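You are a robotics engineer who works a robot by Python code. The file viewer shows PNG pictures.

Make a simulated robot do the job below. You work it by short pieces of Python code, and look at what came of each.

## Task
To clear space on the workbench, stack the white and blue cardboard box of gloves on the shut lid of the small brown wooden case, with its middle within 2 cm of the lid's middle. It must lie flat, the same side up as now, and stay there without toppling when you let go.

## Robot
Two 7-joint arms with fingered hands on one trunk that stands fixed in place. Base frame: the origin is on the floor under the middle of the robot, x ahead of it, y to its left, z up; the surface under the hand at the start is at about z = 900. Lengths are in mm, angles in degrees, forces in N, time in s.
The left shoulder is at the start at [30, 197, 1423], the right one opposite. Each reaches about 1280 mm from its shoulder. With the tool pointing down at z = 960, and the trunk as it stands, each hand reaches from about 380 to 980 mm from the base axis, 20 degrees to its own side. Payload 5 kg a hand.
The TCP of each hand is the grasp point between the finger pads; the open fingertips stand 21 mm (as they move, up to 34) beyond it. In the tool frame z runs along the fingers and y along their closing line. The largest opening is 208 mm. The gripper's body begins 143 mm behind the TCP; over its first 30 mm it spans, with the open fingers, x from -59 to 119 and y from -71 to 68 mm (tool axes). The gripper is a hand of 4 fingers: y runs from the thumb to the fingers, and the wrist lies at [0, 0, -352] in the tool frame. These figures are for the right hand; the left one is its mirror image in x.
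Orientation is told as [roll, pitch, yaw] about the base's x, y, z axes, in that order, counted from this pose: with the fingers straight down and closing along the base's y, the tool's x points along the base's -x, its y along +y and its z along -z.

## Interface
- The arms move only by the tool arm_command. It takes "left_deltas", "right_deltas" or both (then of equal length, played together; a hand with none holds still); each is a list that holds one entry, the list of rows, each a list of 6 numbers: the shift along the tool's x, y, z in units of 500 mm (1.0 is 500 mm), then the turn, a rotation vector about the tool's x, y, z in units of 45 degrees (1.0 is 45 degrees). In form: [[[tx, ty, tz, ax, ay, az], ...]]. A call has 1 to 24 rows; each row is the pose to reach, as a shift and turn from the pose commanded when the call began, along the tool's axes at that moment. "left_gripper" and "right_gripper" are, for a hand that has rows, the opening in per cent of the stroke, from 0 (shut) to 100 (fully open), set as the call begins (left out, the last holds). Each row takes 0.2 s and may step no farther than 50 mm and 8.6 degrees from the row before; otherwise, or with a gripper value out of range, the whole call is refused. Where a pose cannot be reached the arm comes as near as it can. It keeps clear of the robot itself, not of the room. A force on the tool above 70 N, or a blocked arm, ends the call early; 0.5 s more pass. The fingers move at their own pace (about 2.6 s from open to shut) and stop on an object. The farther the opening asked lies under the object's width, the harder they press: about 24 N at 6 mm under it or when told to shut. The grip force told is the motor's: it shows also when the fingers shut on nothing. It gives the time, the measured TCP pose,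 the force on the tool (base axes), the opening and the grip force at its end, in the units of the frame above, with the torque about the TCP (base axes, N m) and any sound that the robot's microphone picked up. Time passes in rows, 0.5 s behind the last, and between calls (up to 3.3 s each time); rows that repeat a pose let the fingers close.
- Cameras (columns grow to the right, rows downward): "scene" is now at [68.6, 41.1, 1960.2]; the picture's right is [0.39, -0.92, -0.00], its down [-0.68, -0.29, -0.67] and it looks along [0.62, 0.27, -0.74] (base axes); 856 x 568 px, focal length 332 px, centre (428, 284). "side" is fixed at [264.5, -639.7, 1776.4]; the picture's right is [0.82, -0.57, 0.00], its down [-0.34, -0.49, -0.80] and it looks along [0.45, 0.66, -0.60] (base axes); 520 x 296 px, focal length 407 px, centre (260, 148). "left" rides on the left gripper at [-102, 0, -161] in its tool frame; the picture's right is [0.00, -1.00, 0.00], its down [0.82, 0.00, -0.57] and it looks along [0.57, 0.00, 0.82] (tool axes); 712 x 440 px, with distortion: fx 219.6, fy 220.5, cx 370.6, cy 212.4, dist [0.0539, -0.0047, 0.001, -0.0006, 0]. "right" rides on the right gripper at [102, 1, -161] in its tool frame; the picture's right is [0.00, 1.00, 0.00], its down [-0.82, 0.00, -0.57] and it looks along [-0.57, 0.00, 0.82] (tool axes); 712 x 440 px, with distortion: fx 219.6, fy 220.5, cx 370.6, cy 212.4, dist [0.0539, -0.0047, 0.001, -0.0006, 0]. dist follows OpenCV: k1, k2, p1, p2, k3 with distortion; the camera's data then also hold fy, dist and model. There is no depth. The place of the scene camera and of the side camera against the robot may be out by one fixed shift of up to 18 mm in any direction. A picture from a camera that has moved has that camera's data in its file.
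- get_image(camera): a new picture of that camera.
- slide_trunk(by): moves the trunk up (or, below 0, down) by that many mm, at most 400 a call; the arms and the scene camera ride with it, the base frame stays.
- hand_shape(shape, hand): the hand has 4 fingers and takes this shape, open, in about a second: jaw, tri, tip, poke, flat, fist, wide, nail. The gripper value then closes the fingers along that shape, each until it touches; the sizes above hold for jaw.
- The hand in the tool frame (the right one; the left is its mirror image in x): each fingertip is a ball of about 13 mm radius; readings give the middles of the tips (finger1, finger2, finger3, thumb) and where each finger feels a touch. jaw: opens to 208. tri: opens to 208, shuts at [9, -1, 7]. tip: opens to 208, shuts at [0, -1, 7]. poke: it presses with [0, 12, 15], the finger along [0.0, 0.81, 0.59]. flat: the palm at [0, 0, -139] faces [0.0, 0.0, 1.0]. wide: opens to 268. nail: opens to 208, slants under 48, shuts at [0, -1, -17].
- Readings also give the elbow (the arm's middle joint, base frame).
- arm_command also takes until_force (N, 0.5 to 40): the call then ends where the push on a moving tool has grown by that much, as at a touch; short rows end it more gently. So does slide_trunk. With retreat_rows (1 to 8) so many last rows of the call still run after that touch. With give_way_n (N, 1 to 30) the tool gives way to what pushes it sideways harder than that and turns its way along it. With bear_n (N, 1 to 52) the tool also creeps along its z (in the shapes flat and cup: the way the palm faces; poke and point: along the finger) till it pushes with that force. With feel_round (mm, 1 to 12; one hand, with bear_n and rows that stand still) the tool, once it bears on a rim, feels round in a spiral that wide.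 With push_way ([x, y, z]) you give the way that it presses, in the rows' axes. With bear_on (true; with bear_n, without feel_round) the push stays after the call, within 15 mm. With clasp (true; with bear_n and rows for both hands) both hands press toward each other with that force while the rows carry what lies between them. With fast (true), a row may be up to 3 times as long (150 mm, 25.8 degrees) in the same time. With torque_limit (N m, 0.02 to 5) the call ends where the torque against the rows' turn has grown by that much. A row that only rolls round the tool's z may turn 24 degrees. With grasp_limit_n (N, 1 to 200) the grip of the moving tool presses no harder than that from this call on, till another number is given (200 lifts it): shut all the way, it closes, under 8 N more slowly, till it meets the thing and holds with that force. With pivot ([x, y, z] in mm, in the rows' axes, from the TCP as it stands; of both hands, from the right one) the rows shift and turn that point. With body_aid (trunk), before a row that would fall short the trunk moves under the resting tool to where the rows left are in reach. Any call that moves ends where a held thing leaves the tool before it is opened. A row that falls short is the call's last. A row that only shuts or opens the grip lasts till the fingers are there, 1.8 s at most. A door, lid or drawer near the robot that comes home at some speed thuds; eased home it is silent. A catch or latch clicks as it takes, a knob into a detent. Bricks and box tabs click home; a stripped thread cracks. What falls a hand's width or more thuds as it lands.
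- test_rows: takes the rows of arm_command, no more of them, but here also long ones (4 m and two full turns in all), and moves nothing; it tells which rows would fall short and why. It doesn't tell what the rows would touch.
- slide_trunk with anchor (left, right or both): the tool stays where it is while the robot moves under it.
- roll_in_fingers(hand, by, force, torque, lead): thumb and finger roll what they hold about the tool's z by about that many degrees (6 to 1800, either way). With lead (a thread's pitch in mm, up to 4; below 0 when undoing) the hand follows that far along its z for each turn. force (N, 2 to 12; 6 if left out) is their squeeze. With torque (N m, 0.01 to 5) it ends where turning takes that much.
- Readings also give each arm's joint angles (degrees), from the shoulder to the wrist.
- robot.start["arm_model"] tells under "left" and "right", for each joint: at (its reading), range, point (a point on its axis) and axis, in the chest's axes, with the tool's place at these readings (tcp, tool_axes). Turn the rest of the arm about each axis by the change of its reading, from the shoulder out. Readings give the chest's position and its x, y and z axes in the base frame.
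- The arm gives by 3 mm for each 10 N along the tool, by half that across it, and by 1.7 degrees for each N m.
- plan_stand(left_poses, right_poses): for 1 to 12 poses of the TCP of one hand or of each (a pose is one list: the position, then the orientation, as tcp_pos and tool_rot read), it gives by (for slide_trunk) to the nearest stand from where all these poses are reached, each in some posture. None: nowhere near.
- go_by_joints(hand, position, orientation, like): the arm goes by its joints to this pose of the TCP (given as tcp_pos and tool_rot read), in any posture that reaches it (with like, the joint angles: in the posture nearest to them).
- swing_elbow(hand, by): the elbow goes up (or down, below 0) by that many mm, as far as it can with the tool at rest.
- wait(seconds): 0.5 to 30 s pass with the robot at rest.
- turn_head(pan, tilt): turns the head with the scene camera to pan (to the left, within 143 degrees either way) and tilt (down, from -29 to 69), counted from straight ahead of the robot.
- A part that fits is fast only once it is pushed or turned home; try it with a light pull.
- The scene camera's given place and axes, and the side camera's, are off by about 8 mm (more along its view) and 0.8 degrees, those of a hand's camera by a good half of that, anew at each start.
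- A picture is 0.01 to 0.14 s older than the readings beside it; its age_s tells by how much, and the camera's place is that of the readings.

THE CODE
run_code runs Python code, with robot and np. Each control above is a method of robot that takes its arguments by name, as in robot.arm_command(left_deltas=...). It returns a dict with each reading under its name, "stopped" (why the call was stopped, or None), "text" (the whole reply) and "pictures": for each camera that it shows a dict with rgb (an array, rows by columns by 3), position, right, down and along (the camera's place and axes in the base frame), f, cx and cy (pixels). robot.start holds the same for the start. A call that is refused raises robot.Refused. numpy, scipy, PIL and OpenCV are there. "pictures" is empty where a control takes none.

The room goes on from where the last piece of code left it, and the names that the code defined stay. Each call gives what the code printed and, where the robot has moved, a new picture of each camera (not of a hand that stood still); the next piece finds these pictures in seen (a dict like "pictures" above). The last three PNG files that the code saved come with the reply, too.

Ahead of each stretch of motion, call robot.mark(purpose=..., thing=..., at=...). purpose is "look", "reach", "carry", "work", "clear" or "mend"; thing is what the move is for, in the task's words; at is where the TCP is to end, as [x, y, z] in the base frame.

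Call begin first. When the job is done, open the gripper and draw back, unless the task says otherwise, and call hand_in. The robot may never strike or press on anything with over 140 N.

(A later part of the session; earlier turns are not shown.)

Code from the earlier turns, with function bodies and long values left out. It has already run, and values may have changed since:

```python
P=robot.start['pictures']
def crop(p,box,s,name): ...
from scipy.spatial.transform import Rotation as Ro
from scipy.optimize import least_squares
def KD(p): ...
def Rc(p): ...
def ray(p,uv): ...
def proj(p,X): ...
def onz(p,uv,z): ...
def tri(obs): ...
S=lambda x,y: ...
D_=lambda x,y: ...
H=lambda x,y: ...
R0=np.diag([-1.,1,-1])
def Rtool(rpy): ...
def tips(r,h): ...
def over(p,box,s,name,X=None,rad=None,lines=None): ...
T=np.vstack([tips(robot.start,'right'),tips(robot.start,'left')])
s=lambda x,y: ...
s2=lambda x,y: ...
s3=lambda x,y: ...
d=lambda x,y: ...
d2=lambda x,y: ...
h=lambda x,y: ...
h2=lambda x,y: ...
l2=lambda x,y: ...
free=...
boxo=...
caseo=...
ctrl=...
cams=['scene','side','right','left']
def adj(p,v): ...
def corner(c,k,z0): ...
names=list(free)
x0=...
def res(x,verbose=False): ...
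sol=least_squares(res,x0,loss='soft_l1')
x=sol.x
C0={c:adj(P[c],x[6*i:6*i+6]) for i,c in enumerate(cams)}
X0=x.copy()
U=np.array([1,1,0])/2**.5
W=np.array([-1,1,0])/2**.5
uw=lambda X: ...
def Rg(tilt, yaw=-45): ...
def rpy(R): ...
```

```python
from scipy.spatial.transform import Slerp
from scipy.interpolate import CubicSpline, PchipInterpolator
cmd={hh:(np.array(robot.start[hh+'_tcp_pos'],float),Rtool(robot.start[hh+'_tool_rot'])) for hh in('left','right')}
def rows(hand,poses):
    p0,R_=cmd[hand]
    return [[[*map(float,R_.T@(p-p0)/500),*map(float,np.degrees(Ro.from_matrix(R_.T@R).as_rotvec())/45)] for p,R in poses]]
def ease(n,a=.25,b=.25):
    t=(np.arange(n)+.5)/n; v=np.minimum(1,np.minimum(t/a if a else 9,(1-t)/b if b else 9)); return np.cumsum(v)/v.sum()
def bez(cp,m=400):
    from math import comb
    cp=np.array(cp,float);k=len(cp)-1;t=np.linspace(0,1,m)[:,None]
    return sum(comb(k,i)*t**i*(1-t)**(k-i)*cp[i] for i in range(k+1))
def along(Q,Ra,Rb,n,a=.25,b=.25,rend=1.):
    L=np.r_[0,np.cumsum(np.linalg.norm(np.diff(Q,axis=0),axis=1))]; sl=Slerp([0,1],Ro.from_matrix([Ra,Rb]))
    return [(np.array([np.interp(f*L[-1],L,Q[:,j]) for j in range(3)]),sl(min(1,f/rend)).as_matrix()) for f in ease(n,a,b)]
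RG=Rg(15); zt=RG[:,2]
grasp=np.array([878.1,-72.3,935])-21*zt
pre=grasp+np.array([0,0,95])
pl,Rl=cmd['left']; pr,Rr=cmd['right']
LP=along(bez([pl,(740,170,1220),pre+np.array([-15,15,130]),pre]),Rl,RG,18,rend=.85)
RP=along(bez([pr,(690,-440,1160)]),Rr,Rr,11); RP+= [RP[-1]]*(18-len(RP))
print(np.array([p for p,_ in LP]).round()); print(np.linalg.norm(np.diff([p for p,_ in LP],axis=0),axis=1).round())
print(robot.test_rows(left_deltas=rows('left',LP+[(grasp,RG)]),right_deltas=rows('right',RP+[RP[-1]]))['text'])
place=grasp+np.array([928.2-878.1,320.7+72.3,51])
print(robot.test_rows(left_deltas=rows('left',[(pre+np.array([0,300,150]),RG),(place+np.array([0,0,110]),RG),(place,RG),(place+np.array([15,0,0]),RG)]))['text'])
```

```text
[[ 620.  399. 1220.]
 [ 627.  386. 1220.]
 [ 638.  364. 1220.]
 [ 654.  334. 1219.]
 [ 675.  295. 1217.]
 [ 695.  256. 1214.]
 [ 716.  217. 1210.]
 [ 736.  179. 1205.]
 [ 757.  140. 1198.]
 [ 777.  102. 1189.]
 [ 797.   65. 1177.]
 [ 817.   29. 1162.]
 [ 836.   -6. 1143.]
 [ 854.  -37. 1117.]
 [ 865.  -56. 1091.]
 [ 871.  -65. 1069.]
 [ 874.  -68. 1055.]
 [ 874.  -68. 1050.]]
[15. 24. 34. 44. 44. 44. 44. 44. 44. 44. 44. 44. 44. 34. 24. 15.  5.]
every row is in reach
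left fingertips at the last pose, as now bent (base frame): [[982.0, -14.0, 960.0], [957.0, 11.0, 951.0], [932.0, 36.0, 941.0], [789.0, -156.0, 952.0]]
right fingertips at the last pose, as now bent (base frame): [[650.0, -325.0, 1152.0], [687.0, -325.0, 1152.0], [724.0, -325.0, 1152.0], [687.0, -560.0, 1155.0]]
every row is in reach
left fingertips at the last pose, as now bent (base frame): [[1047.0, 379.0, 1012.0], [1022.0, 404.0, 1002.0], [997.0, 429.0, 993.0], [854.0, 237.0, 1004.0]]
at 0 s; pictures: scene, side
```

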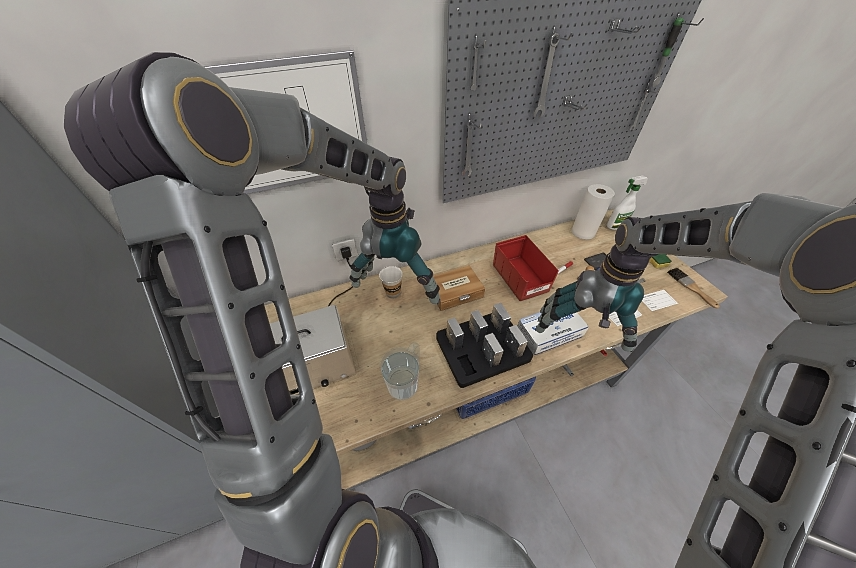

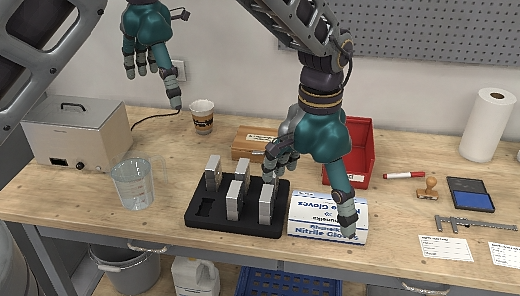

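```python
def brief(r,hand='left'):
    print('stopped',r['stopped'])
    for k in r:
        if k.startswith(hand) or k in('clock','chest position') or 'sound' in k: print(' ',k,r[k])
robot.mark(purpose='reach',thing='white and blue cardboard box of gloves',at=[float(v) for v in grasp.round()])
r1=robot.arm_command(left_deltas=rows('left',LP),right_deltas=rows('right',RP),left_gripper=77)
cmd['left']=LP[-1]; cmd['right']=RP[-1]
print(r1['text']); print(pre,rpy(RG))
```

```text
clock: 4.8
left_tcp_pos: [871.9, -69.9, 1053.6]
left_tool_rot: [0.3, -14.8, -44.9]
left_wrist_force: [0.5, 0.4, 0.9]
left_ft_torque: [0.01, 0.0, 0.02]
left_grip_width: 160.0
left_grip_force: 0.1
left_shape: jaw
left_fingertips: [[-37.1, 93.3, 9.5], [0.0, 92.9, 9.6], [36.5, 93.0, 8.7], [-0.1, -94.6, 5.3]]
left_joint angles: [-8.0, 62.8, 9.4, 71.7, -31.0, 40.9, 77.6]
left_elbow: [470.4, 192.7, 1623.4]
right_tcp_pos: [689.1, -442.6, 1159.9]
right_tool_rot: [0.0, 0.1, 0.1]
right_wrist_force: [-0.2, 0.0, -0.1]
right_ft_torque: [-0.04, -0.01, -0.01]
right_grip_width: 208.0
right_grip_force: 0.0
right_shape: jaw
right_fingertips: [[37.2, 115.8, 9.0], [0.0, 115.2, 8.5], [-37.3, 115.7, 9.2], [0.3, -119.0, 6.0]]
right_joint angles: [8.0, 32.7, -12.6, 91.8, -16.0, 50.7, -98.6]
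right_elbow: [321.0, -373.2, 1762.1]
left joints allow a turn about the tool's z of: [260.0, -140.0]
right joints allow a turn about the tool's z of: [320.0, -90.0]
trunk travel left (down, up): [-275.0, 215.0]
chest position: [6.1, -2.6, 1422.4]
chest axes: [[1.0, 0.0, -0.0045], [0.0, 1.0, 0.0013], [0.0045, -0.0013, 1.0]]
head pan, tilt: [23.2, 47.5]
[ 874.25673326  -68.45673326 1050.28444235] [  0. -15. -45.]
at 5 s; pictures: scene, right, left, side
```

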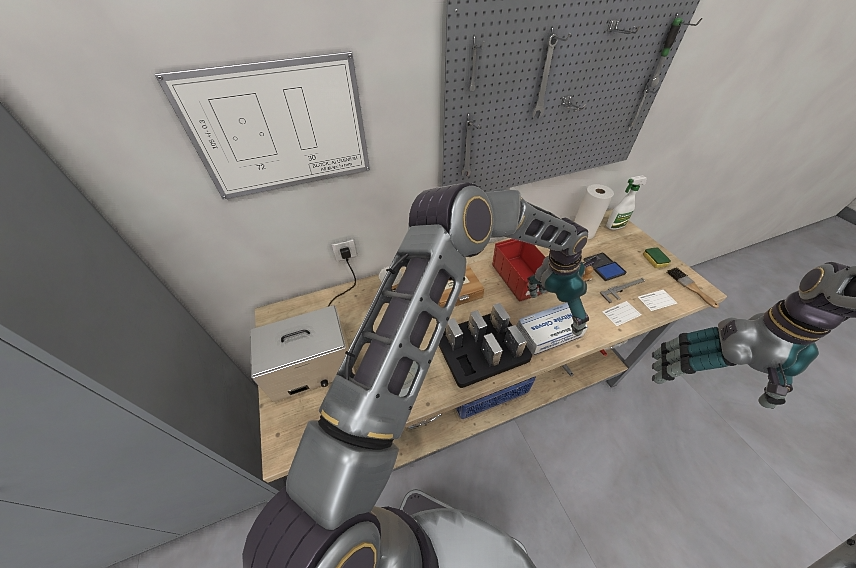

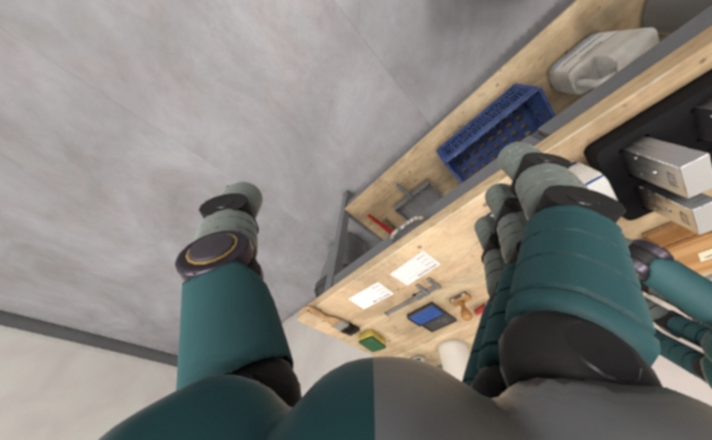

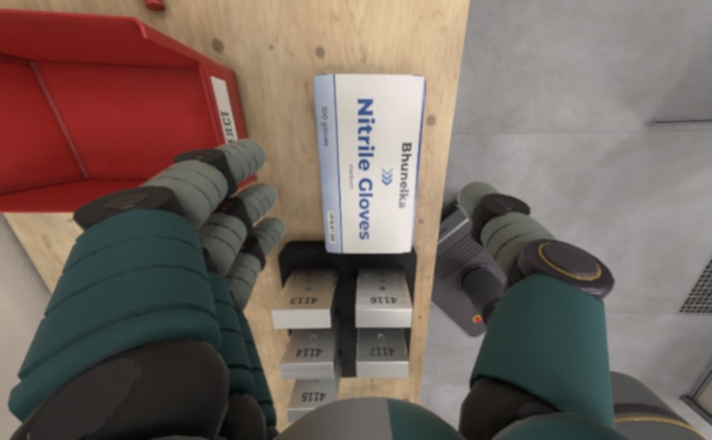

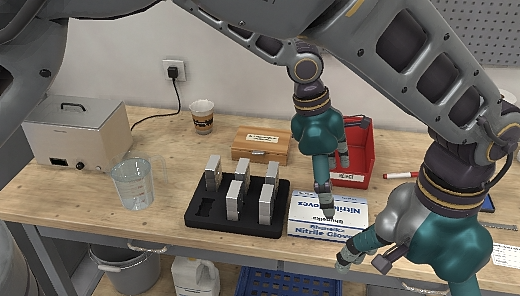

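```python
def wire(c,z0):
    top=[corner(c,k,z0) for k in[(-1,1,1),(1,1,1),(1,-1,1),(-1,-1,1),(-1,1,1)]]
    return [top,[corner(c,k,z0) for k in[(-1,1,1),(-1,1,0),(-1,-1,0),(-1,-1,1)]]]
def adjhand(p,hand,R_):
    i=cams.index(hand); v=X0[6*i:6*i+6]; M=R_@Rtool(robot.start[hand+'_tool_rot']).T
    return adj(p,np.r_[M@v[:3],M@v[3:]])
P1={k:dict(v) for k,v in seen.items()}
Lc=adjhand(P1['left'],'left',RG); Sd=adj(P1['side'],X0[6:12])
over(Lc,(270,40,480,340),4,'a.png',lines=wire(X0[26:32],X0[24]))
crop(P1['side'],(220,115,300,175),14,'b.png')
over(Sd,(220,115,390,255),7,'c.png',tips(r1,'left'),13,lines=wire(X0[26:32],X0[24])+wire(X0[32:38],X0[24]))
```

```text
at 5 s; pictures: a.png, b.png, c.png
```

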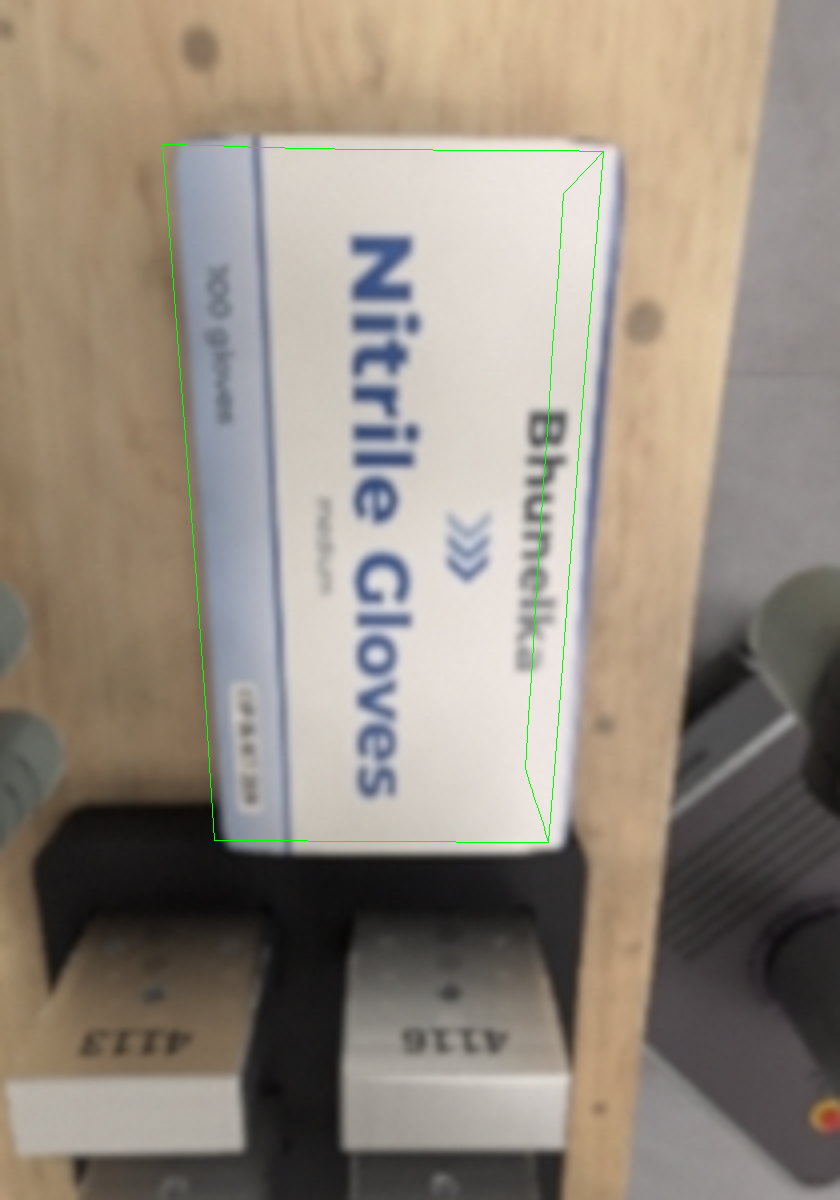

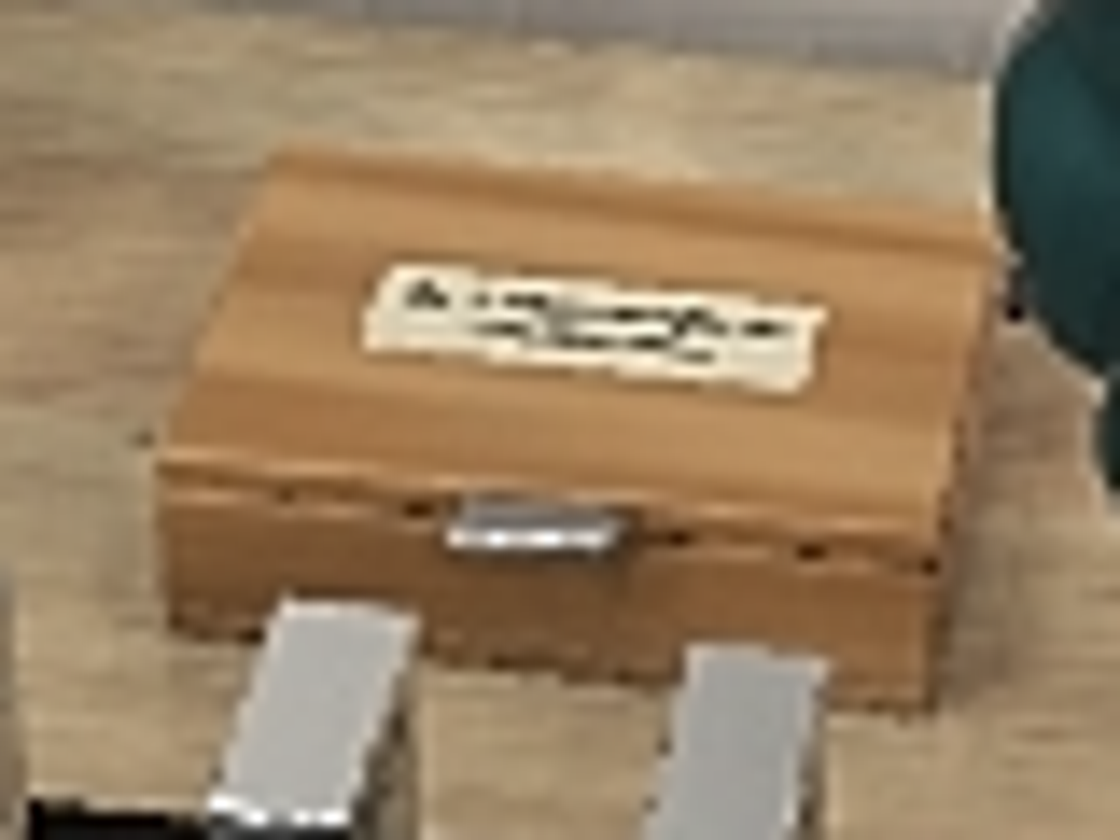

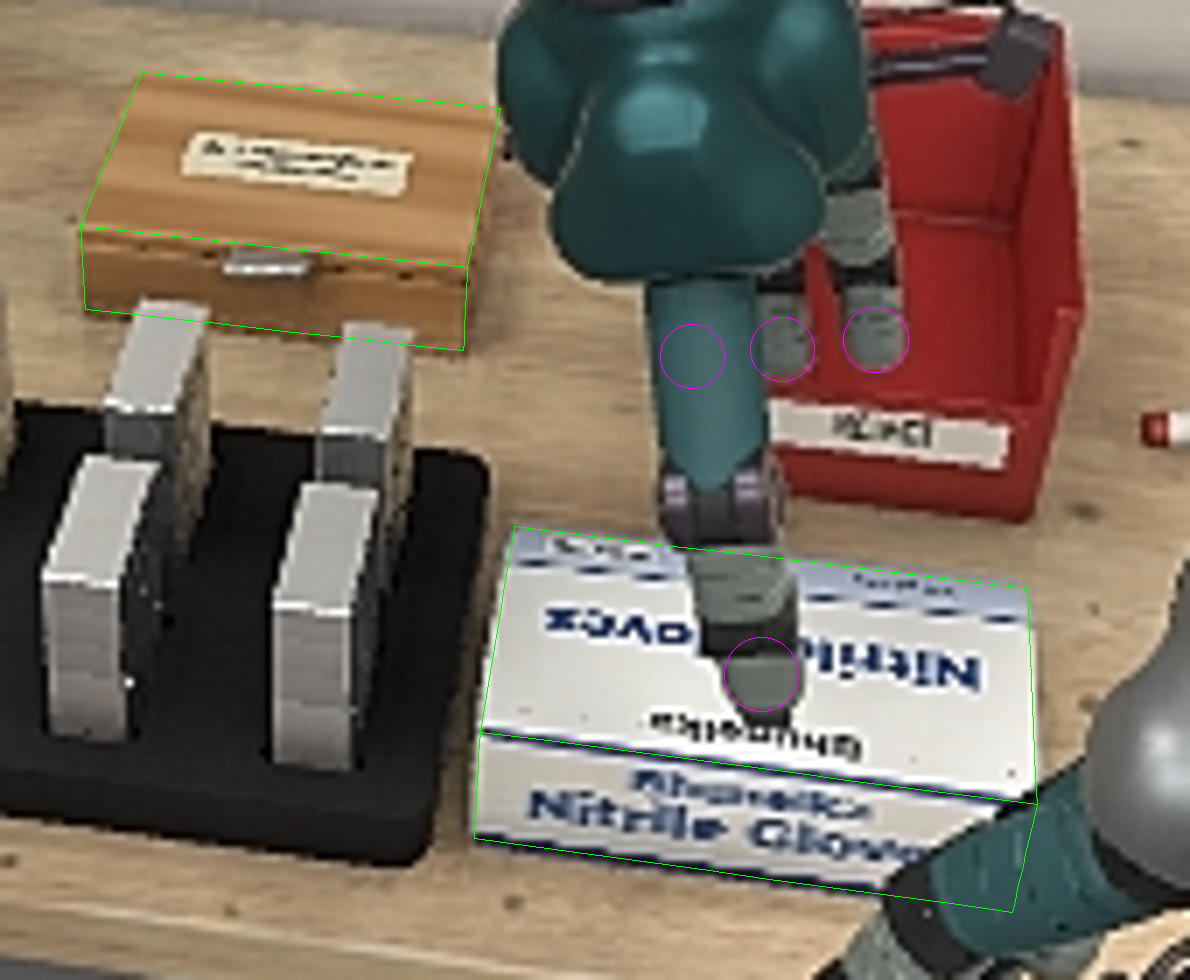

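```python
grasp=np.array([877.6,-72.8,932.5])-8*zt
robot.mark(purpose='reach',thing='white and blue cardboard box of gloves',at=[float(v) for v in grasp.round()])
LP=along(bez([cmd['left'][0],grasp]),RG,RG,6,.3,.5)
r2=robot.arm_command(left_deltas=rows('left',LP)); cmd['left']=LP[-1]; brief(r2); print(tips(r2,'left').round())
if not r2['stopped'] and np.linalg.norm(r2['left_wrist_force'])<4:
    r3=robot.arm_command(left_deltas=[[[0]*6]],left_gripper=45,grasp_limit_n=18); print(r3['text']); print(tips(r3,'left').round())
```

```text
stopped None
  clock 6.4
  left_tcp_pos [874.7, -73.0, 941.5]
  left_tool_rot [0.2, -14.7, -44.9]
  left_wrist_force [-0.1, -0.4, 0.6]
  left_ft_torque [-0.02, -0.04, 0.04]
  left_grip_width 159.9
  left_grip_force 0.0
  left_shape jaw
  left_fingertips [[-37.1, 93.3, 9.5], [0.0, 92.9, 9.6], [36.5, 93.0, 8.7], [-0.1, -94.6, 5.3]]
  left_joint angles [-6.9, 72.0, 6.7, 67.6, -31.1, 35.0, 76.6]
  left_elbow [495.2, 177.9, 1545.0]
  left joints allow a turn about the tool's z of [260.0, -140.0]
  chest position [6.5, -2.8, 1422.4]
[[ 968.  -34.  942.]
 [ 942.   -9.  933.]
 [ 917.   16.  924.]
 [ 809. -141.  936.]]
clock: 8.4
left_tcp_pos: [875.1, -73.4, 941.5]
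left_tool_rot: [0.3, -14.8, -45.0]
left_wrist_force: [-0.5, -0.2, -0.2]
left_mean force: [-0.4, -0.37, 0.1]
left_ft_torque: [0.13, -0.06, -0.11]
left_grip_width: 109.4
left_grip_force: 18.2
left_shape: jaw
left_fingertips: [[-36.6, 61.1, 8.7], [-0.1, 64.7, 8.8], [37.0, 52.8, 7.8], [0.0, -79.0, 5.9]]
left_touch: [[-36.2, 51.8, 8.1], [0.7, 55.4, 8.2], -, [-0.9, -65.7, 6.2]]
left_joint angles: [-7.1, 71.9, 6.6, 67.7, -31.3, 34.8, 76.7]
left_elbow: [497.1, 178.7, 1546.7]
right_tcp_pos: [689.5, -442.8, 1159.5]
right_tool_rot: [0.0, 0.1, 0.1]
right_wrist_force: [-0.2, 0.5, -0.3]
right_mean force: [0.1, -0.22, -0.05]
right_ft_torque: [-0.04, 0.02, -0.02]
right_grip_width: 208.0
right_grip_force: 0.0
right_shape: jaw
right_fingertips: [[37.2, 115.8, 9.0], [0.0, 115.2, 8.5], [-37.3, 115.7, 9.2], [0.3, -119.0, 6.0]]
right_joint angles: [8.0, 32.7, -12.5, 91.7, -16.0, 50.7, -98.6]
right_elbow: [321.0, -373.2, 1762.1]
left joints allow a turn about the tool's z of: [260.0, -140.0]
trunk travel left (down, up): [-275.0, 215.0]
chest position: [6.6, -2.9, 1422.4]
chest axes: [[1.0, 0.0, -0.0049], [0.0, 1.0, 0.0015], [0.0049, -0.0015, 1.0]]
head pan, tilt: [23.2, 47.5]
[[ 945.  -57.  943.]
 [ 922.  -29.  933.]
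 [ 889.  -12.  925.]
 [ 820. -130.  935.]]
at 8 s; pictures: scene, left, side
```

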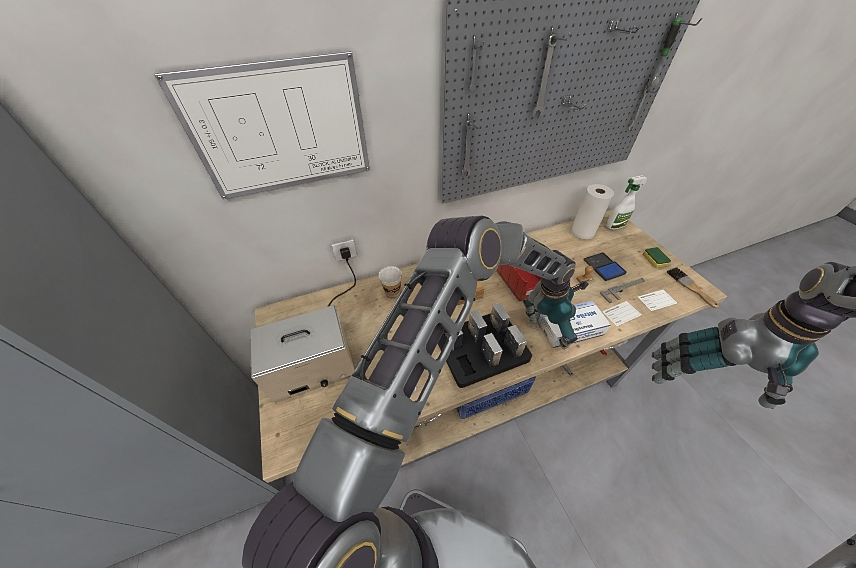

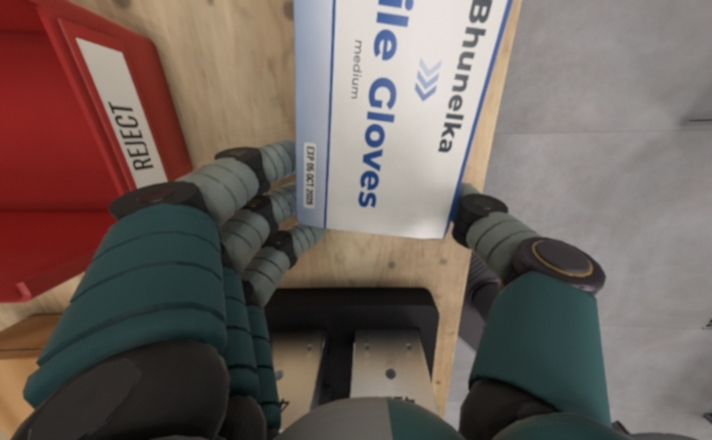

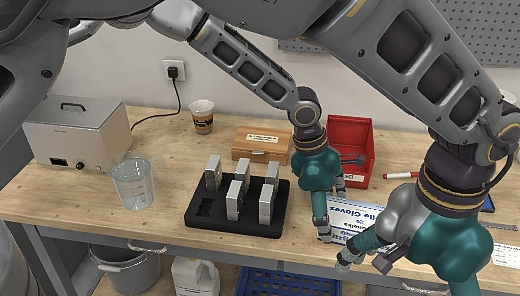

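```python
print(r2['text']); print(r2['pictures'].keys(), r3['pictures'].keys())
P3={k:dict(v) for k,v in seen.items()}
Lc=adjhand(P3['left'],'left',RG); Sd=adj(P3['side'],X0[6:12]); Sc=adj(P3['scene'],X0[0:6])
over(Lc,(180,0,580,340),3,'a.png',tips(r3,'left'),13,lines=wire(X0[26:32],X0[24]))
over(Sc,(490,260,660,380),7,'b.png',lines=wire(X0[26:32],X0[24]))
over(Sd,(260,150,430,270),7,'c.png',tips(r3,'left'),13,lines=wire(X0[26:32],X0[24]))
```

```text
clock: 6.4
left_tcp_pos: [874.7, -73.0, 941.5]
left_tool_rot: [0.2, -14.7, -44.9]
left_wrist_force: [-0.1, -0.4, 0.6]
left_ft_torque: [-0.02, -0.04, 0.04]
left_grip_width: 159.9
left_grip_force: 0.0
left_shape: jaw
left_fingertips: [[-37.1, 93.3, 9.5], [0.0, 92.9, 9.6], [36.5, 93.0, 8.7], [-0.1, -94.6, 5.3]]
left_joint angles: [-6.9, 72.0, 6.7, 67.6, -31.1, 35.0, 76.6]
left_elbow: [495.2, 177.9, 1545.0]
right_tcp_pos: [689.2, -442.8, 1159.6]
right_tool_rot: [0.0, 0.1, 0.1]
right_wrist_force: [0.6, -0.8, 0.3]
right_ft_torque: [0.0, -0.01, 0.0]
right_grip_width: 208.0
right_grip_force: 0.1
right_shape: jaw
right_fingertips: [[37.2, 115.8, 9.0], [0.0, 115.2, 8.5], [-37.3, 115.7, 9.2], [0.3, -119.0, 6.0]]
right_joint angles: [8.0, 32.7, -12.5, 91.8, -16.0, 50.7, -98.7]
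right_elbow: [321.0, -373.2, 1762.1]
left joints allow a turn about the tool's z of: [260.0, -140.0]
trunk travel left (down, up): [-275.0, 215.0]
chest position: [6.5, -2.8, 1422.4]
chest axes: [[1.0, 0.0, -0.0048], [0.0, 1.0, 0.0015], [0.0048, -0.0015, 1.0]]
head pan, tilt: [23.2, 47.5]
dict_keys([]) dict_keys([])
at 8 s; pictures: a.png, b.png, c.png
```

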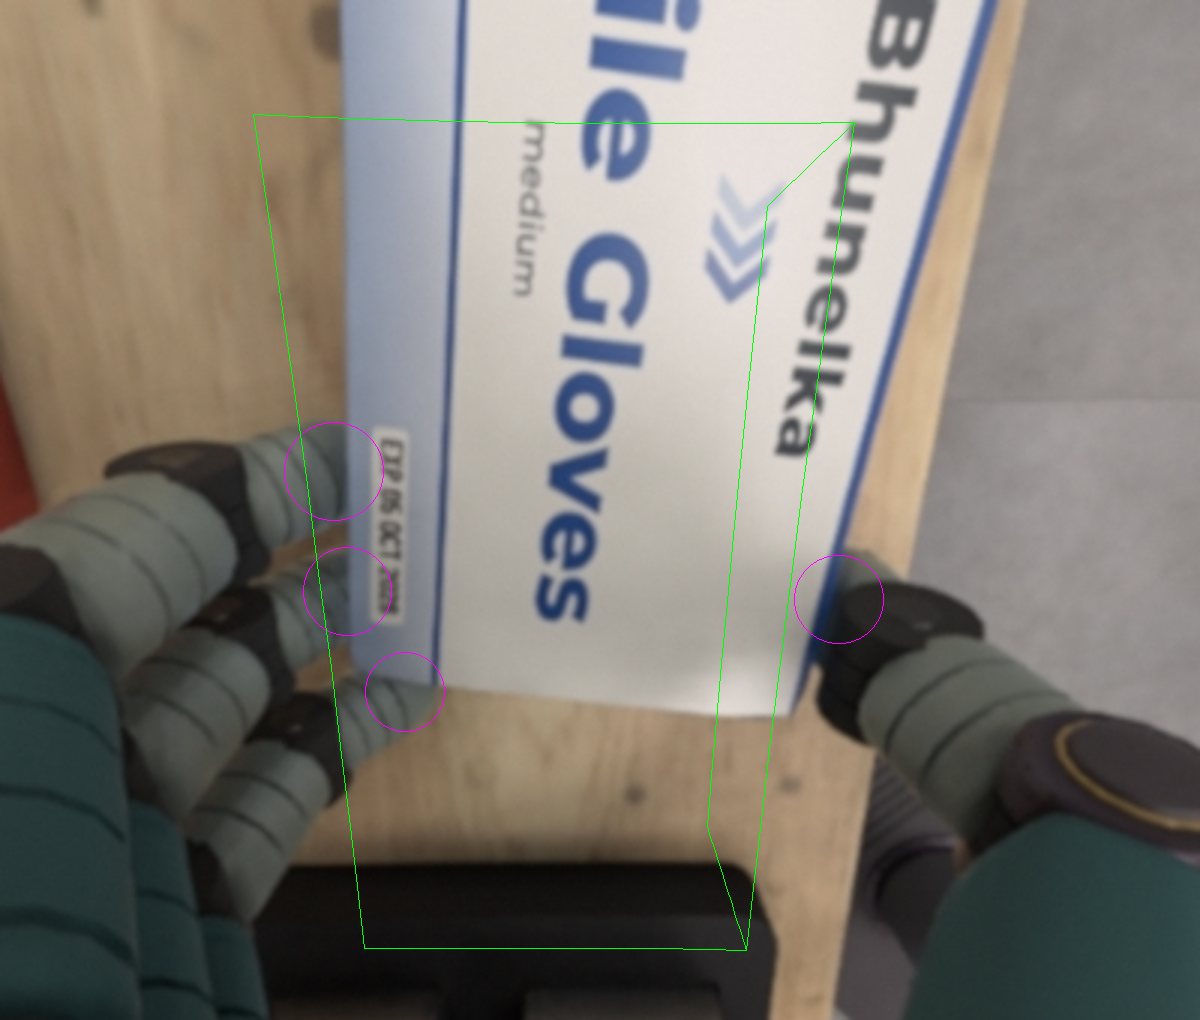

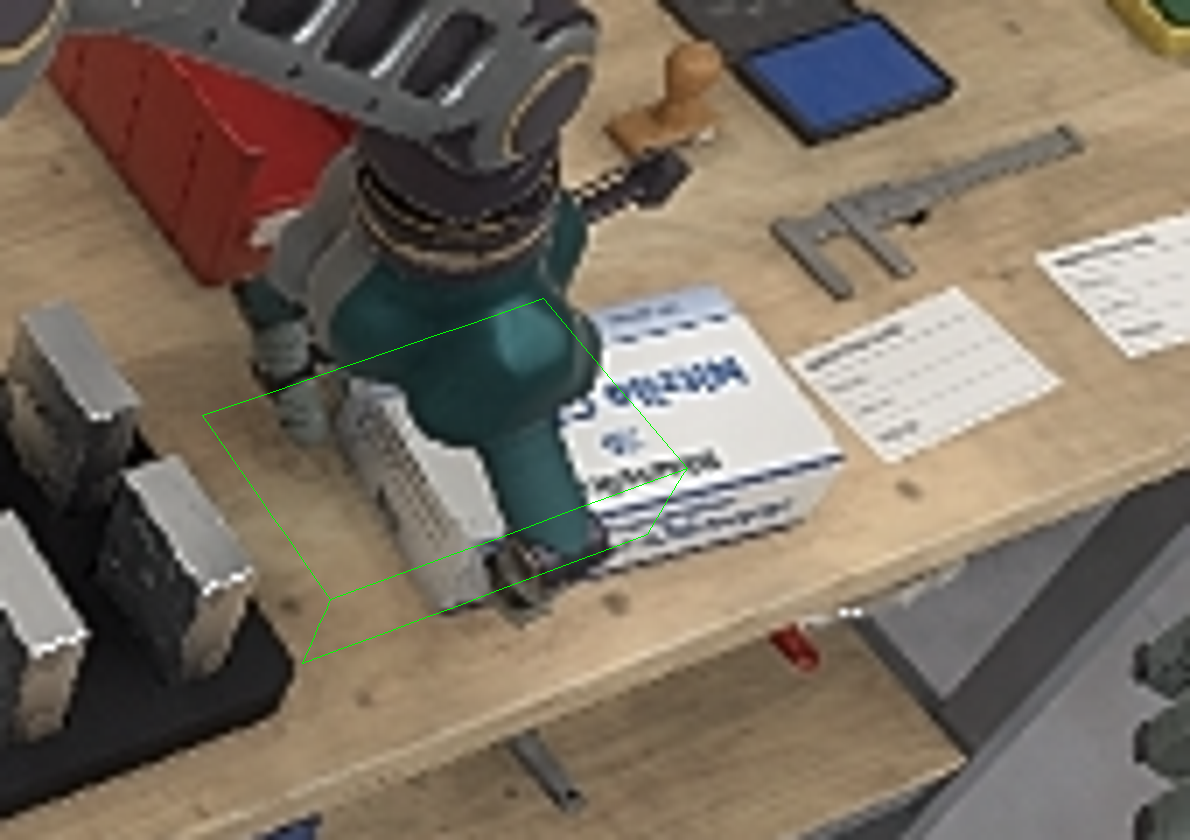

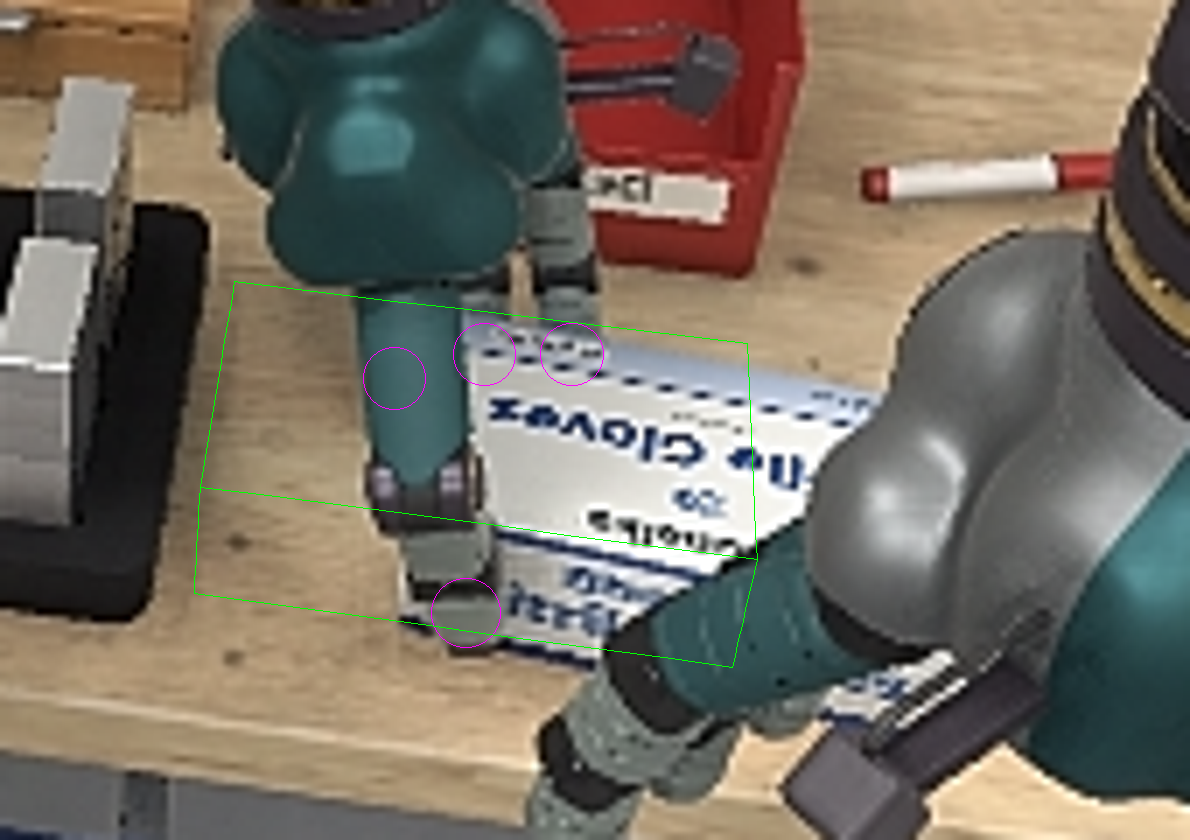

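```python
# size and first pose from the hand picture taken over the box
L1=adjhand(P1['left'],'left',RG)
o1={(1,-1,1):(270+173/4,40+134/4),(-1,-1,1):(270+625/4,40+141/4),(1,1,1):(270+223/4,40+853/4),(-1,1,1):(270+570/4,40+853/4)}
for z in (960,963):
    Q={k:onz(L1,uv,z) for k,uv in o1.items()}; print(z,{k:uw(v).tolist() for k,v in Q.items()},uw(np.mean(list(Q.values()),0)))
lh=lambda x,y:(180+x/3,y/3); sc=lambda x,y:(490+x/7,260+y/7)
for z in (960,963):
    a=onz(Lc,lh(352,678),z); b=onz(Lc,lh(792,720),z); a2=onz(Lc,lh(340,0),z); b2=onz(Lc,lh(1000,0),z)
    print(z,uw(a),uw(b),uw(a2),uw(b2))
    e1=(a2-a)/np.linalg.norm(a2-a); e2=(b2-b)/np.linalg.norm(b2-b); e=(e1+e2); e/=np.linalg.norm(e)
    ctr=(a+b)/2+e*106.5; print(' long axis',np.degrees(np.arctan2(e1[1],e1[0])).round(1),np.degrees(np.arctan2(e2[1],e2[0])).round(1),'width',np.linalg.norm(a-b).round(1),'centre',ctr.round(1),uw(ctr))
print('scene',uw(onz(Sc,sc(715,285),960)),uw(onz(Sc,sc(846,458),960)),uw(onz(Sc,sc(445,612),899)),uw(onz(Sc,sc(803,522),899)))
print('touch',[uw(np.array(r3['left_tcp_pos'])+Rtool(r3['left_tool_rot'])@np.array(t)) for t in [[-36.2,51.8,8.1],[.7,55.4,8.2],[-.9,-65.7,6.2]]])
```

```text
960 {(1, -1, 1): [626.0, -779.0, 960.0], (-1, -1, 1): [506.0, -779.0, 960.0], (1, 1, 1): [626.0, -562.0, 960.0], (-1, 1, 1): [503.0, -563.0, 960.0]} [ 565. -671.  960.]
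963 {(1, -1, 1): [625.0, -779.0, 963.0], (-1, -1, 1): [506.0, -779.0, 963.0], (1, 1, 1): [625.0, -564.0, 963.0], (-1, 1, 1): [504.0, -565.0, 963.0]} [ 565. -672.  963.]
960 [ 624. -657.  960.] [ 506. -646.  960.] [ 610. -794.  960.] [ 488. -794.  960.]
 long axis -50.8 -52.0 width 118.2 centre [ 926.5 -144.6  960. ] [ 553. -757.  960.]
963 [ 623. -659.  963.] [ 507. -647.  963.] [ 609. -793.  963.] [ 489. -793.  963.]
 long axis -50.8 -52.0 width 116.0 centre [ 927.6 -145.6  963. ] [ 553. -759.  963.]
scene [ 603. -869.  960.] [ 487. -856.  960.] [ 510. -651.  899.] [ 488. -858.  899.]
touch [array([ 619., -708.,  943.]), array([ 622., -672.,  934.]), array([ 501., -673.,  935.])]
at 8 s; pictures: none, as the robot has not moved
```

```python
bc=np.array([927,-145,932.5])
for t in (15,18,20):
    Rn=Rg(t,-51.3); g=bc-8*Rn[:,2]; Rp=Rg(t,-45); plc=np.array([928.2,320.7,984])-8*Rp[:,2]
    r=robot.test_rows(left_deltas=rows('left',[(g,Rn),(g+np.array([10,-5,0]),Rn),(g+np.array([0,0,100]),Rn),(g+np.array([0,200,170]),Rn),(plc+np.array([0,0,100]),Rp),(plc,Rp)]))
    print(t,r['text'])
```

```text
15 every row is in reach
left fingertips at the last pose, as now bent (base frame): [[995.0, 337.0, 997.0], [973.0, 365.0, 987.0], [939.0, 382.0, 979.0], [871.0, 263.0, 989.0]]
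18 every row is in reach
left fingertips at the last pose, as now bent (base frame): [[995.0, 337.0, 999.0], [973.0, 365.0, 987.0], [939.0, 382.0, 977.0], [871.0, 264.0, 989.0]]
20 every row is in reach
left fingertips at the last pose, as now bent (base frame): [[995.0, 338.0, 1000.0], [973.0, 365.0, 987.0], [940.0, 381.0, 976.0], [870.0, 264.0, 989.0]]
at 8 s; pictures: scene, side
```

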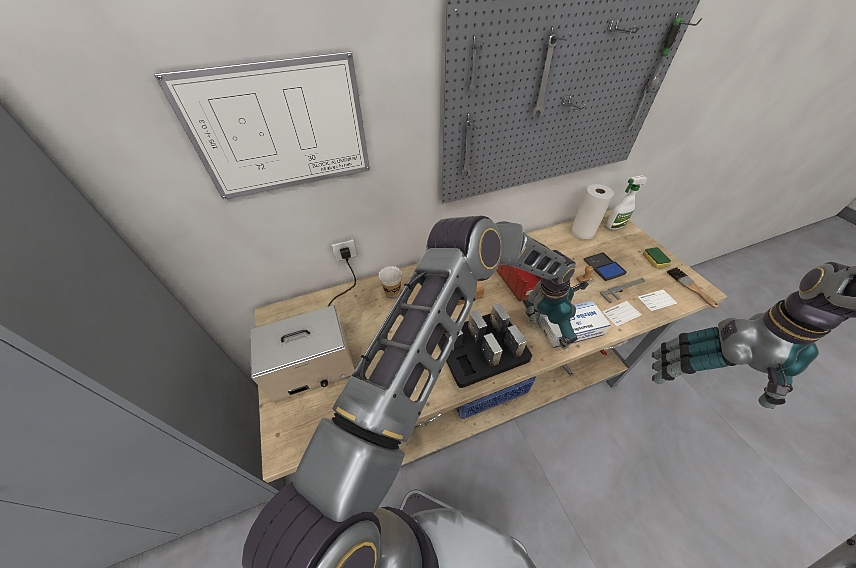

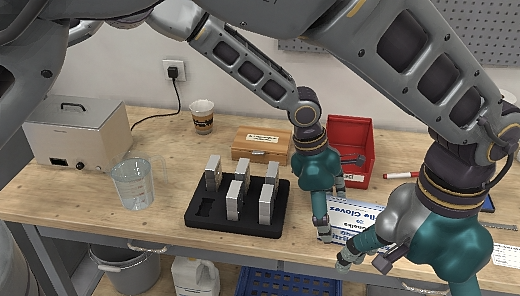

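```python
RN=Rg(16,-51.3); grasp=bc-8*RN[:,2]+np.array([1.5,1.5,0])
robot.mark(purpose='mend',thing='white and blue cardboard box of gloves',at=[float(v) for v in grasp.round()])
LP=[cmd['left']]*2+along(bez([cmd['left'][0],grasp]),RG,RN,5,.4,.4)
r4=robot.arm_command(left_deltas=rows('left',LP),left_gripper=77); cmd['left']=LP[-1]; brief(r4); print(tips(r4,'left').round())
```

```text
stopped None
  clock 12.4
  left_tcp_pos [926.2, -143.1, 943.7]
  left_tool_rot [0.1, -15.9, -51.2]
  left_wrist_force [0.0, -0.2, 0.1]
  left_ft_torque [0.05, -0.03, -0.02]
  left_grip_width 160.9
  left_grip_force 0.0
  left_shape jaw
  left_fingertips [[-37.8, 91.8, 8.8], [0.3, 92.2, 8.6], [36.5, 92.6, 9.2], [-0.2, -96.0, 6.0]]
  left_joint angles [-8.9, 82.5, 11.7, 46.5, -29.3, 45.7, 66.3]
  left_elbow [502.7, 124.4, 1470.3]
  left joints allow a turn about the tool's z of [250.0, -120.0]
  chest position [7.6, -2.9, 1422.9]
[[1022. -116.  946.]
 [ 999.  -87.  936.]
 [ 978.  -60.  925.]
 [ 853. -205.  938.]]
at 12 s; pictures: scene, left, side
```

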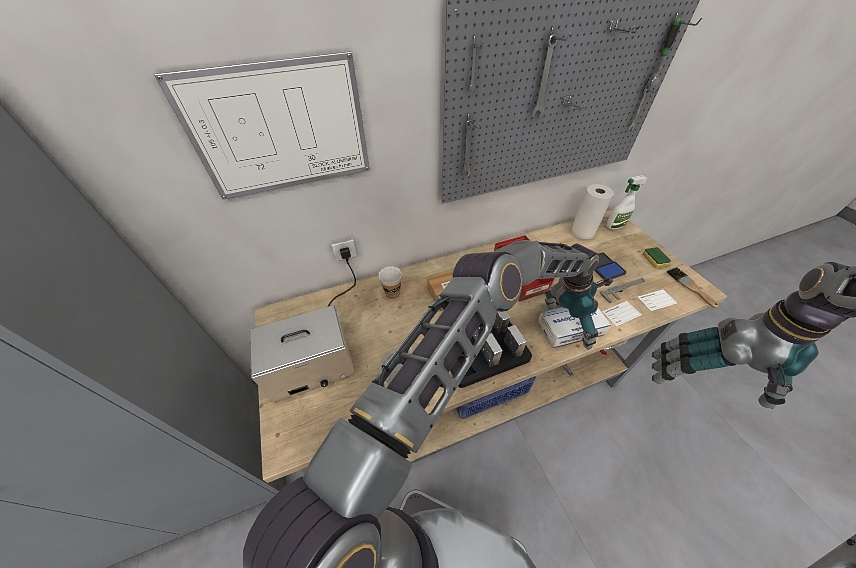

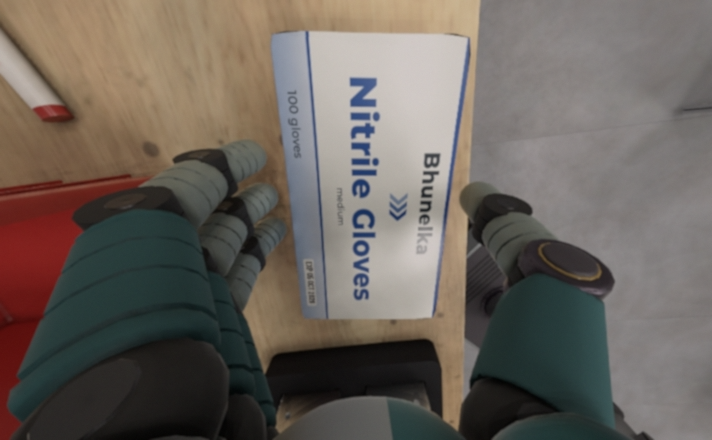

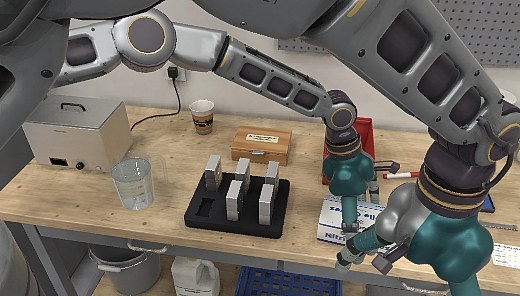

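```python
Lc=adjhand(seen['left'],'left',RN)
Q=np.array([onz(Lc,uv,962) for uv in [(271.5,31),(470.5,35),(436,318),(303,319)]]); print(Q.round(),Q.mean(0).round(1),np.linalg.norm(Q-np.roll(Q,1,0),axis=1).round())
if np.linalg.norm(Q.mean(0)[:2]-tips(r4,'left')[[1,3]].mean(0)[:2])<10:
    robot.mark(purpose='reach',thing='white and blue cardboard box of gloves',at=[float(v) for v in grasp.round()])
    r5=robot.arm_command(left_deltas=[[[0]*6]],left_gripper=45,grasp_limit_n=18); brief(r5); print(tips(r5,'left').round())
```

```text
[[1041. -193.  962.]
 [ 948. -267.  962.]
 [ 813. -102.  962.]
 [ 907.  -25.  962.]] [ 927.  -146.8  962. ] [215. 118. 214. 122.]
stopped None
  clock 14.9
  left_tcp_pos [925.9, -143.5, 943.2]
  left_tool_rot [0.1, -16.1, -51.2]
  left_wrist_force [2.2, 1.2, 0.3]
  left_mean force [0.37, 0.79, 0.06]
  left_ft_torque [-0.01, -0.04, 0.01]
  left_grip_width 113.7
  left_grip_force 18.1
  left_shape jaw
  left_fingertips [[-37.1, 66.0, 7.9], [0.9, 66.1, 9.2], [37.1, 66.2, 7.9], [-0.3, -76.7, 6.1]]
  left_touch [[-36.7, 56.7, 8.3], [0.1, 56.6, 9.2], [37.2, 56.1, 8.0], [-0.1, -63.7, 6.4]]
  left_joint angles [-9.0, 82.4, 11.6, 46.8, -29.3, 45.4, 66.5]
  left_elbow [503.5, 128.1, 1473.9]
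  left joints allow a turn about the tool's z of [250.0, -120.0]
  chest position [7.7, -2.8, 1422.9]
[[1001. -132.  946.]
 [ 978. -103.  934.]
 [ 957.  -76.  925.]
 [ 867. -193.  937.]]
at 15 s; pictures: scene, left, side
```

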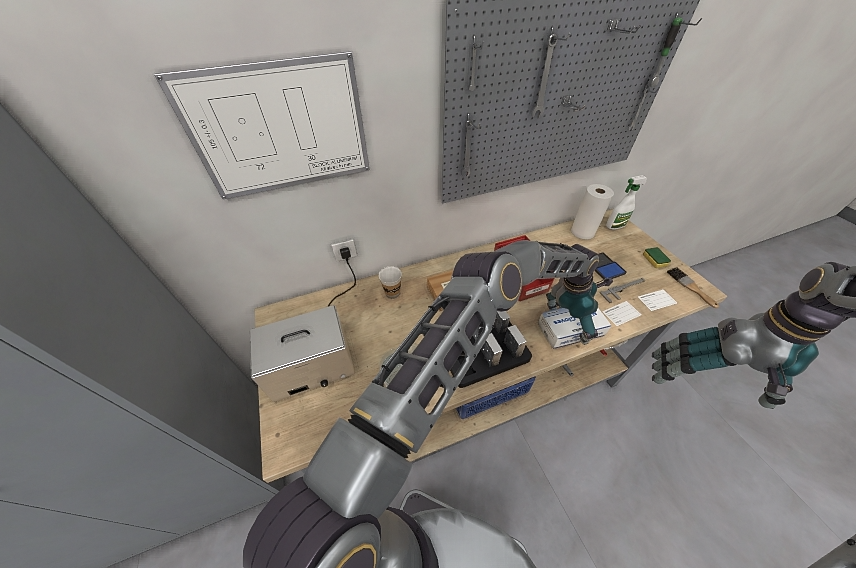

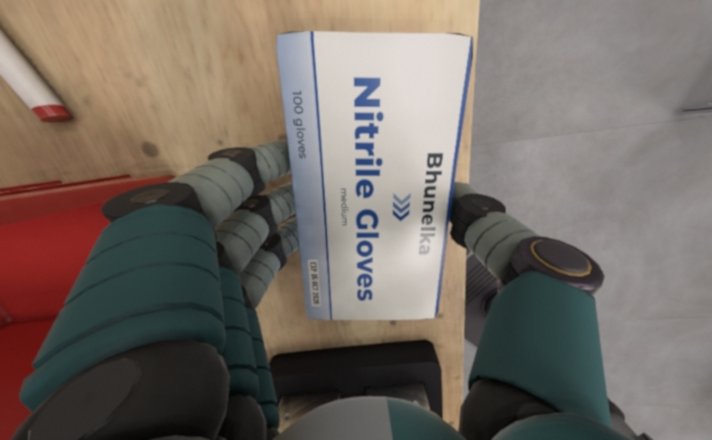

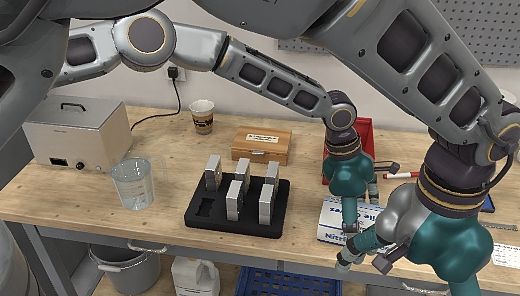

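```python
P5={k:dict(v) for k,v in seen.items()}
Lc=adjhand(P5['left'],'left',RN)
Q=np.array([onz(Lc,uv,962) for uv in [(275.5,31),(474.5,35),(438.5,318.5),(306,320)]]); bctr=Q.mean(0); print(bctr.round(1))
tcp5=np.array(r5['left_tcp_pos']); R5=Rtool(r5['left_tool_rot'])
Qb=Q.copy(); Qb[:,2]=899
box_t=(np.vstack([Q,Qb])-tcp5)@R5     # box corners in the tool frame
RP_=Rg(16,-45); lid=np.array([926.8,319.3,950])
place=lid-RP_@box_t[4:].mean(0); print('place',place.round(1))
prep=place+np.array([0,0,40]); g=cmd['left'][0]
LP=along(bez([g,g+[0,0,190],g+[-5,20,270],prep+[0,-110,170],prep+[0,0,130],prep]),RN,RP_,24,.22,.25)
obs={'bin':(738,982,-800,-643,1022),'blocks':(503,692,-520,-290,1013),'tray':(495,705,-553,-260,932),'cup':(925,1020,-235,-140,1003),'wall':(1090,2000,-3000,3000,3000)}
def clear(p,R_):
    B=p+box_t@R_.T; g_=np.linspace(0,1,15)
    G=np.array([B[4]+a*(B[5]-B[4])+b*(B[7]-B[4]) for a in np.linspace(-.25,1.2,15) for b in g_]); G=np.c_[G@U,G@W,G[:,2]]
    return {k:int(np.linalg.norm(np.maximum(0,np.c_[np.maximum(o[0]-G[:,0],G[:,0]-o[1]),np.maximum(o[2]-G[:,1],G[:,1]-o[3]),G[:,2]-o[4]]),axis=1).min()) for k,o in obs.items()}
pp=g
for p,R_ in LP: print(p.round(),int(np.linalg.norm(p-pp)),clear(p,R_)); pp=p
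print(robot.test_rows(left_deltas=rows('left',LP))['text'])
```

```text
[ 923.4 -147.8  962. ]
place [928.9 323.9 994.2]
[ 927. -142.  944.] 3 {'bin': 86, 'blocks': 121, 'tray': 87, 'cup': 505, 'wall': 438}
[ 927. -142.  954.] 10 {'bin': 86, 'blocks': 121, 'tray': 87, 'cup': 504, 'wall': 438}
[ 927. -141.  972.] 17 {'bin': 86, 'blocks': 121, 'tray': 87, 'cup': 504, 'wall': 438}
[ 927. -140.  997.] 25 {'bin': 86, 'blocks': 120, 'tray': 89, 'cup': 503, 'wall': 438}
[ 927. -136. 1029.] 32 {'bin': 84, 'blocks': 118, 'tray': 100, 'cup': 499, 'wall': 436}
[ 926. -127. 1066.] 37 {'bin': 78, 'blocks': 111, 'tray': 118, 'cup': 490, 'wall': 430}
[ 926. -109. 1099.] 37 {'bin': 75, 'blocks': 106, 'tray': 139, 'cup': 475, 'wall': 418}
[ 926.  -84. 1126.] 37 {'bin': 79, 'blocks': 106, 'tray': 157, 'cup': 454, 'wall': 401}
[ 926.  -52. 1147.] 37 {'bin': 86, 'blocks': 106, 'tray': 172, 'cup': 427, 'wall': 379}
[ 926.  -17. 1160.] 37 {'bin': 94, 'blocks': 109, 'tray': 184, 'cup': 398, 'wall': 355}
[ 926.   20. 1169.] 37 {'bin': 102, 'blocks': 112, 'tray': 193, 'cup': 367, 'wall': 329}
[ 926.   57. 1174.] 37 {'bin': 107, 'blocks': 117, 'tray': 198, 'cup': 335, 'wall': 303}
[ 927.   95. 1176.] 37 {'bin': 109, 'blocks': 118, 'tray': 199, 'cup': 303, 'wall': 277}
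[ 927.  133. 1174.] 37 {'bin': 107, 'blocks': 117, 'tray': 198, 'cup': 271, 'wall': 251}
[ 927.  170. 1170.] 37 {'bin': 103, 'blocks': 112, 'tray': 193, 'cup': 239, 'wall': 224}
[ 928.  207. 1162.] 37 {'bin': 97, 'blocks': 107, 'tray': 186, 'cup': 208, 'wall': 199}
[ 928.  243. 1150.] 37 {'bin': 95, 'blocks': 104, 'tray': 177, 'cup': 178, 'wall': 174}
[ 929.  276. 1131.] 37 {'bin': 95, 'blocks': 103, 'tray': 165, 'cup': 147, 'wall': 151}
[ 929.  301. 1108.] 34 {'bin': 97, 'blocks': 103, 'tray': 152, 'cup': 119, 'wall': 134}
[ 929.  315. 1083.] 28 {'bin': 100, 'blocks': 103, 'tray': 138, 'cup': 99, 'wall': 124}
[ 929.  321. 1062.] 21 {'bin': 103, 'blocks': 105, 'tray': 125, 'cup': 89, 'wall': 120}
[ 929.  323. 1047.] 15 {'bin': 105, 'blocks': 106, 'tray': 117, 'cup': 86, 'wall': 119}
[ 929.  324. 1037.] 9 {'bin': 105, 'blocks': 106, 'tray': 112, 'cup': 86, 'wall': 119}
[ 929.  324. 1034.] 3 {'bin': 105, 'blocks': 107, 'tray': 110, 'cup': 86, 'wall': 119}
every row is in reach
left fingertips at the last pose, as now bent (base frame): [[1001.0, 342.0, 1040.0], [976.0, 367.0, 1029.0], [951.0, 392.0, 1020.0], [874.0, 266.0, 1032.0]]
at 15 s; pictures: scene, side
```

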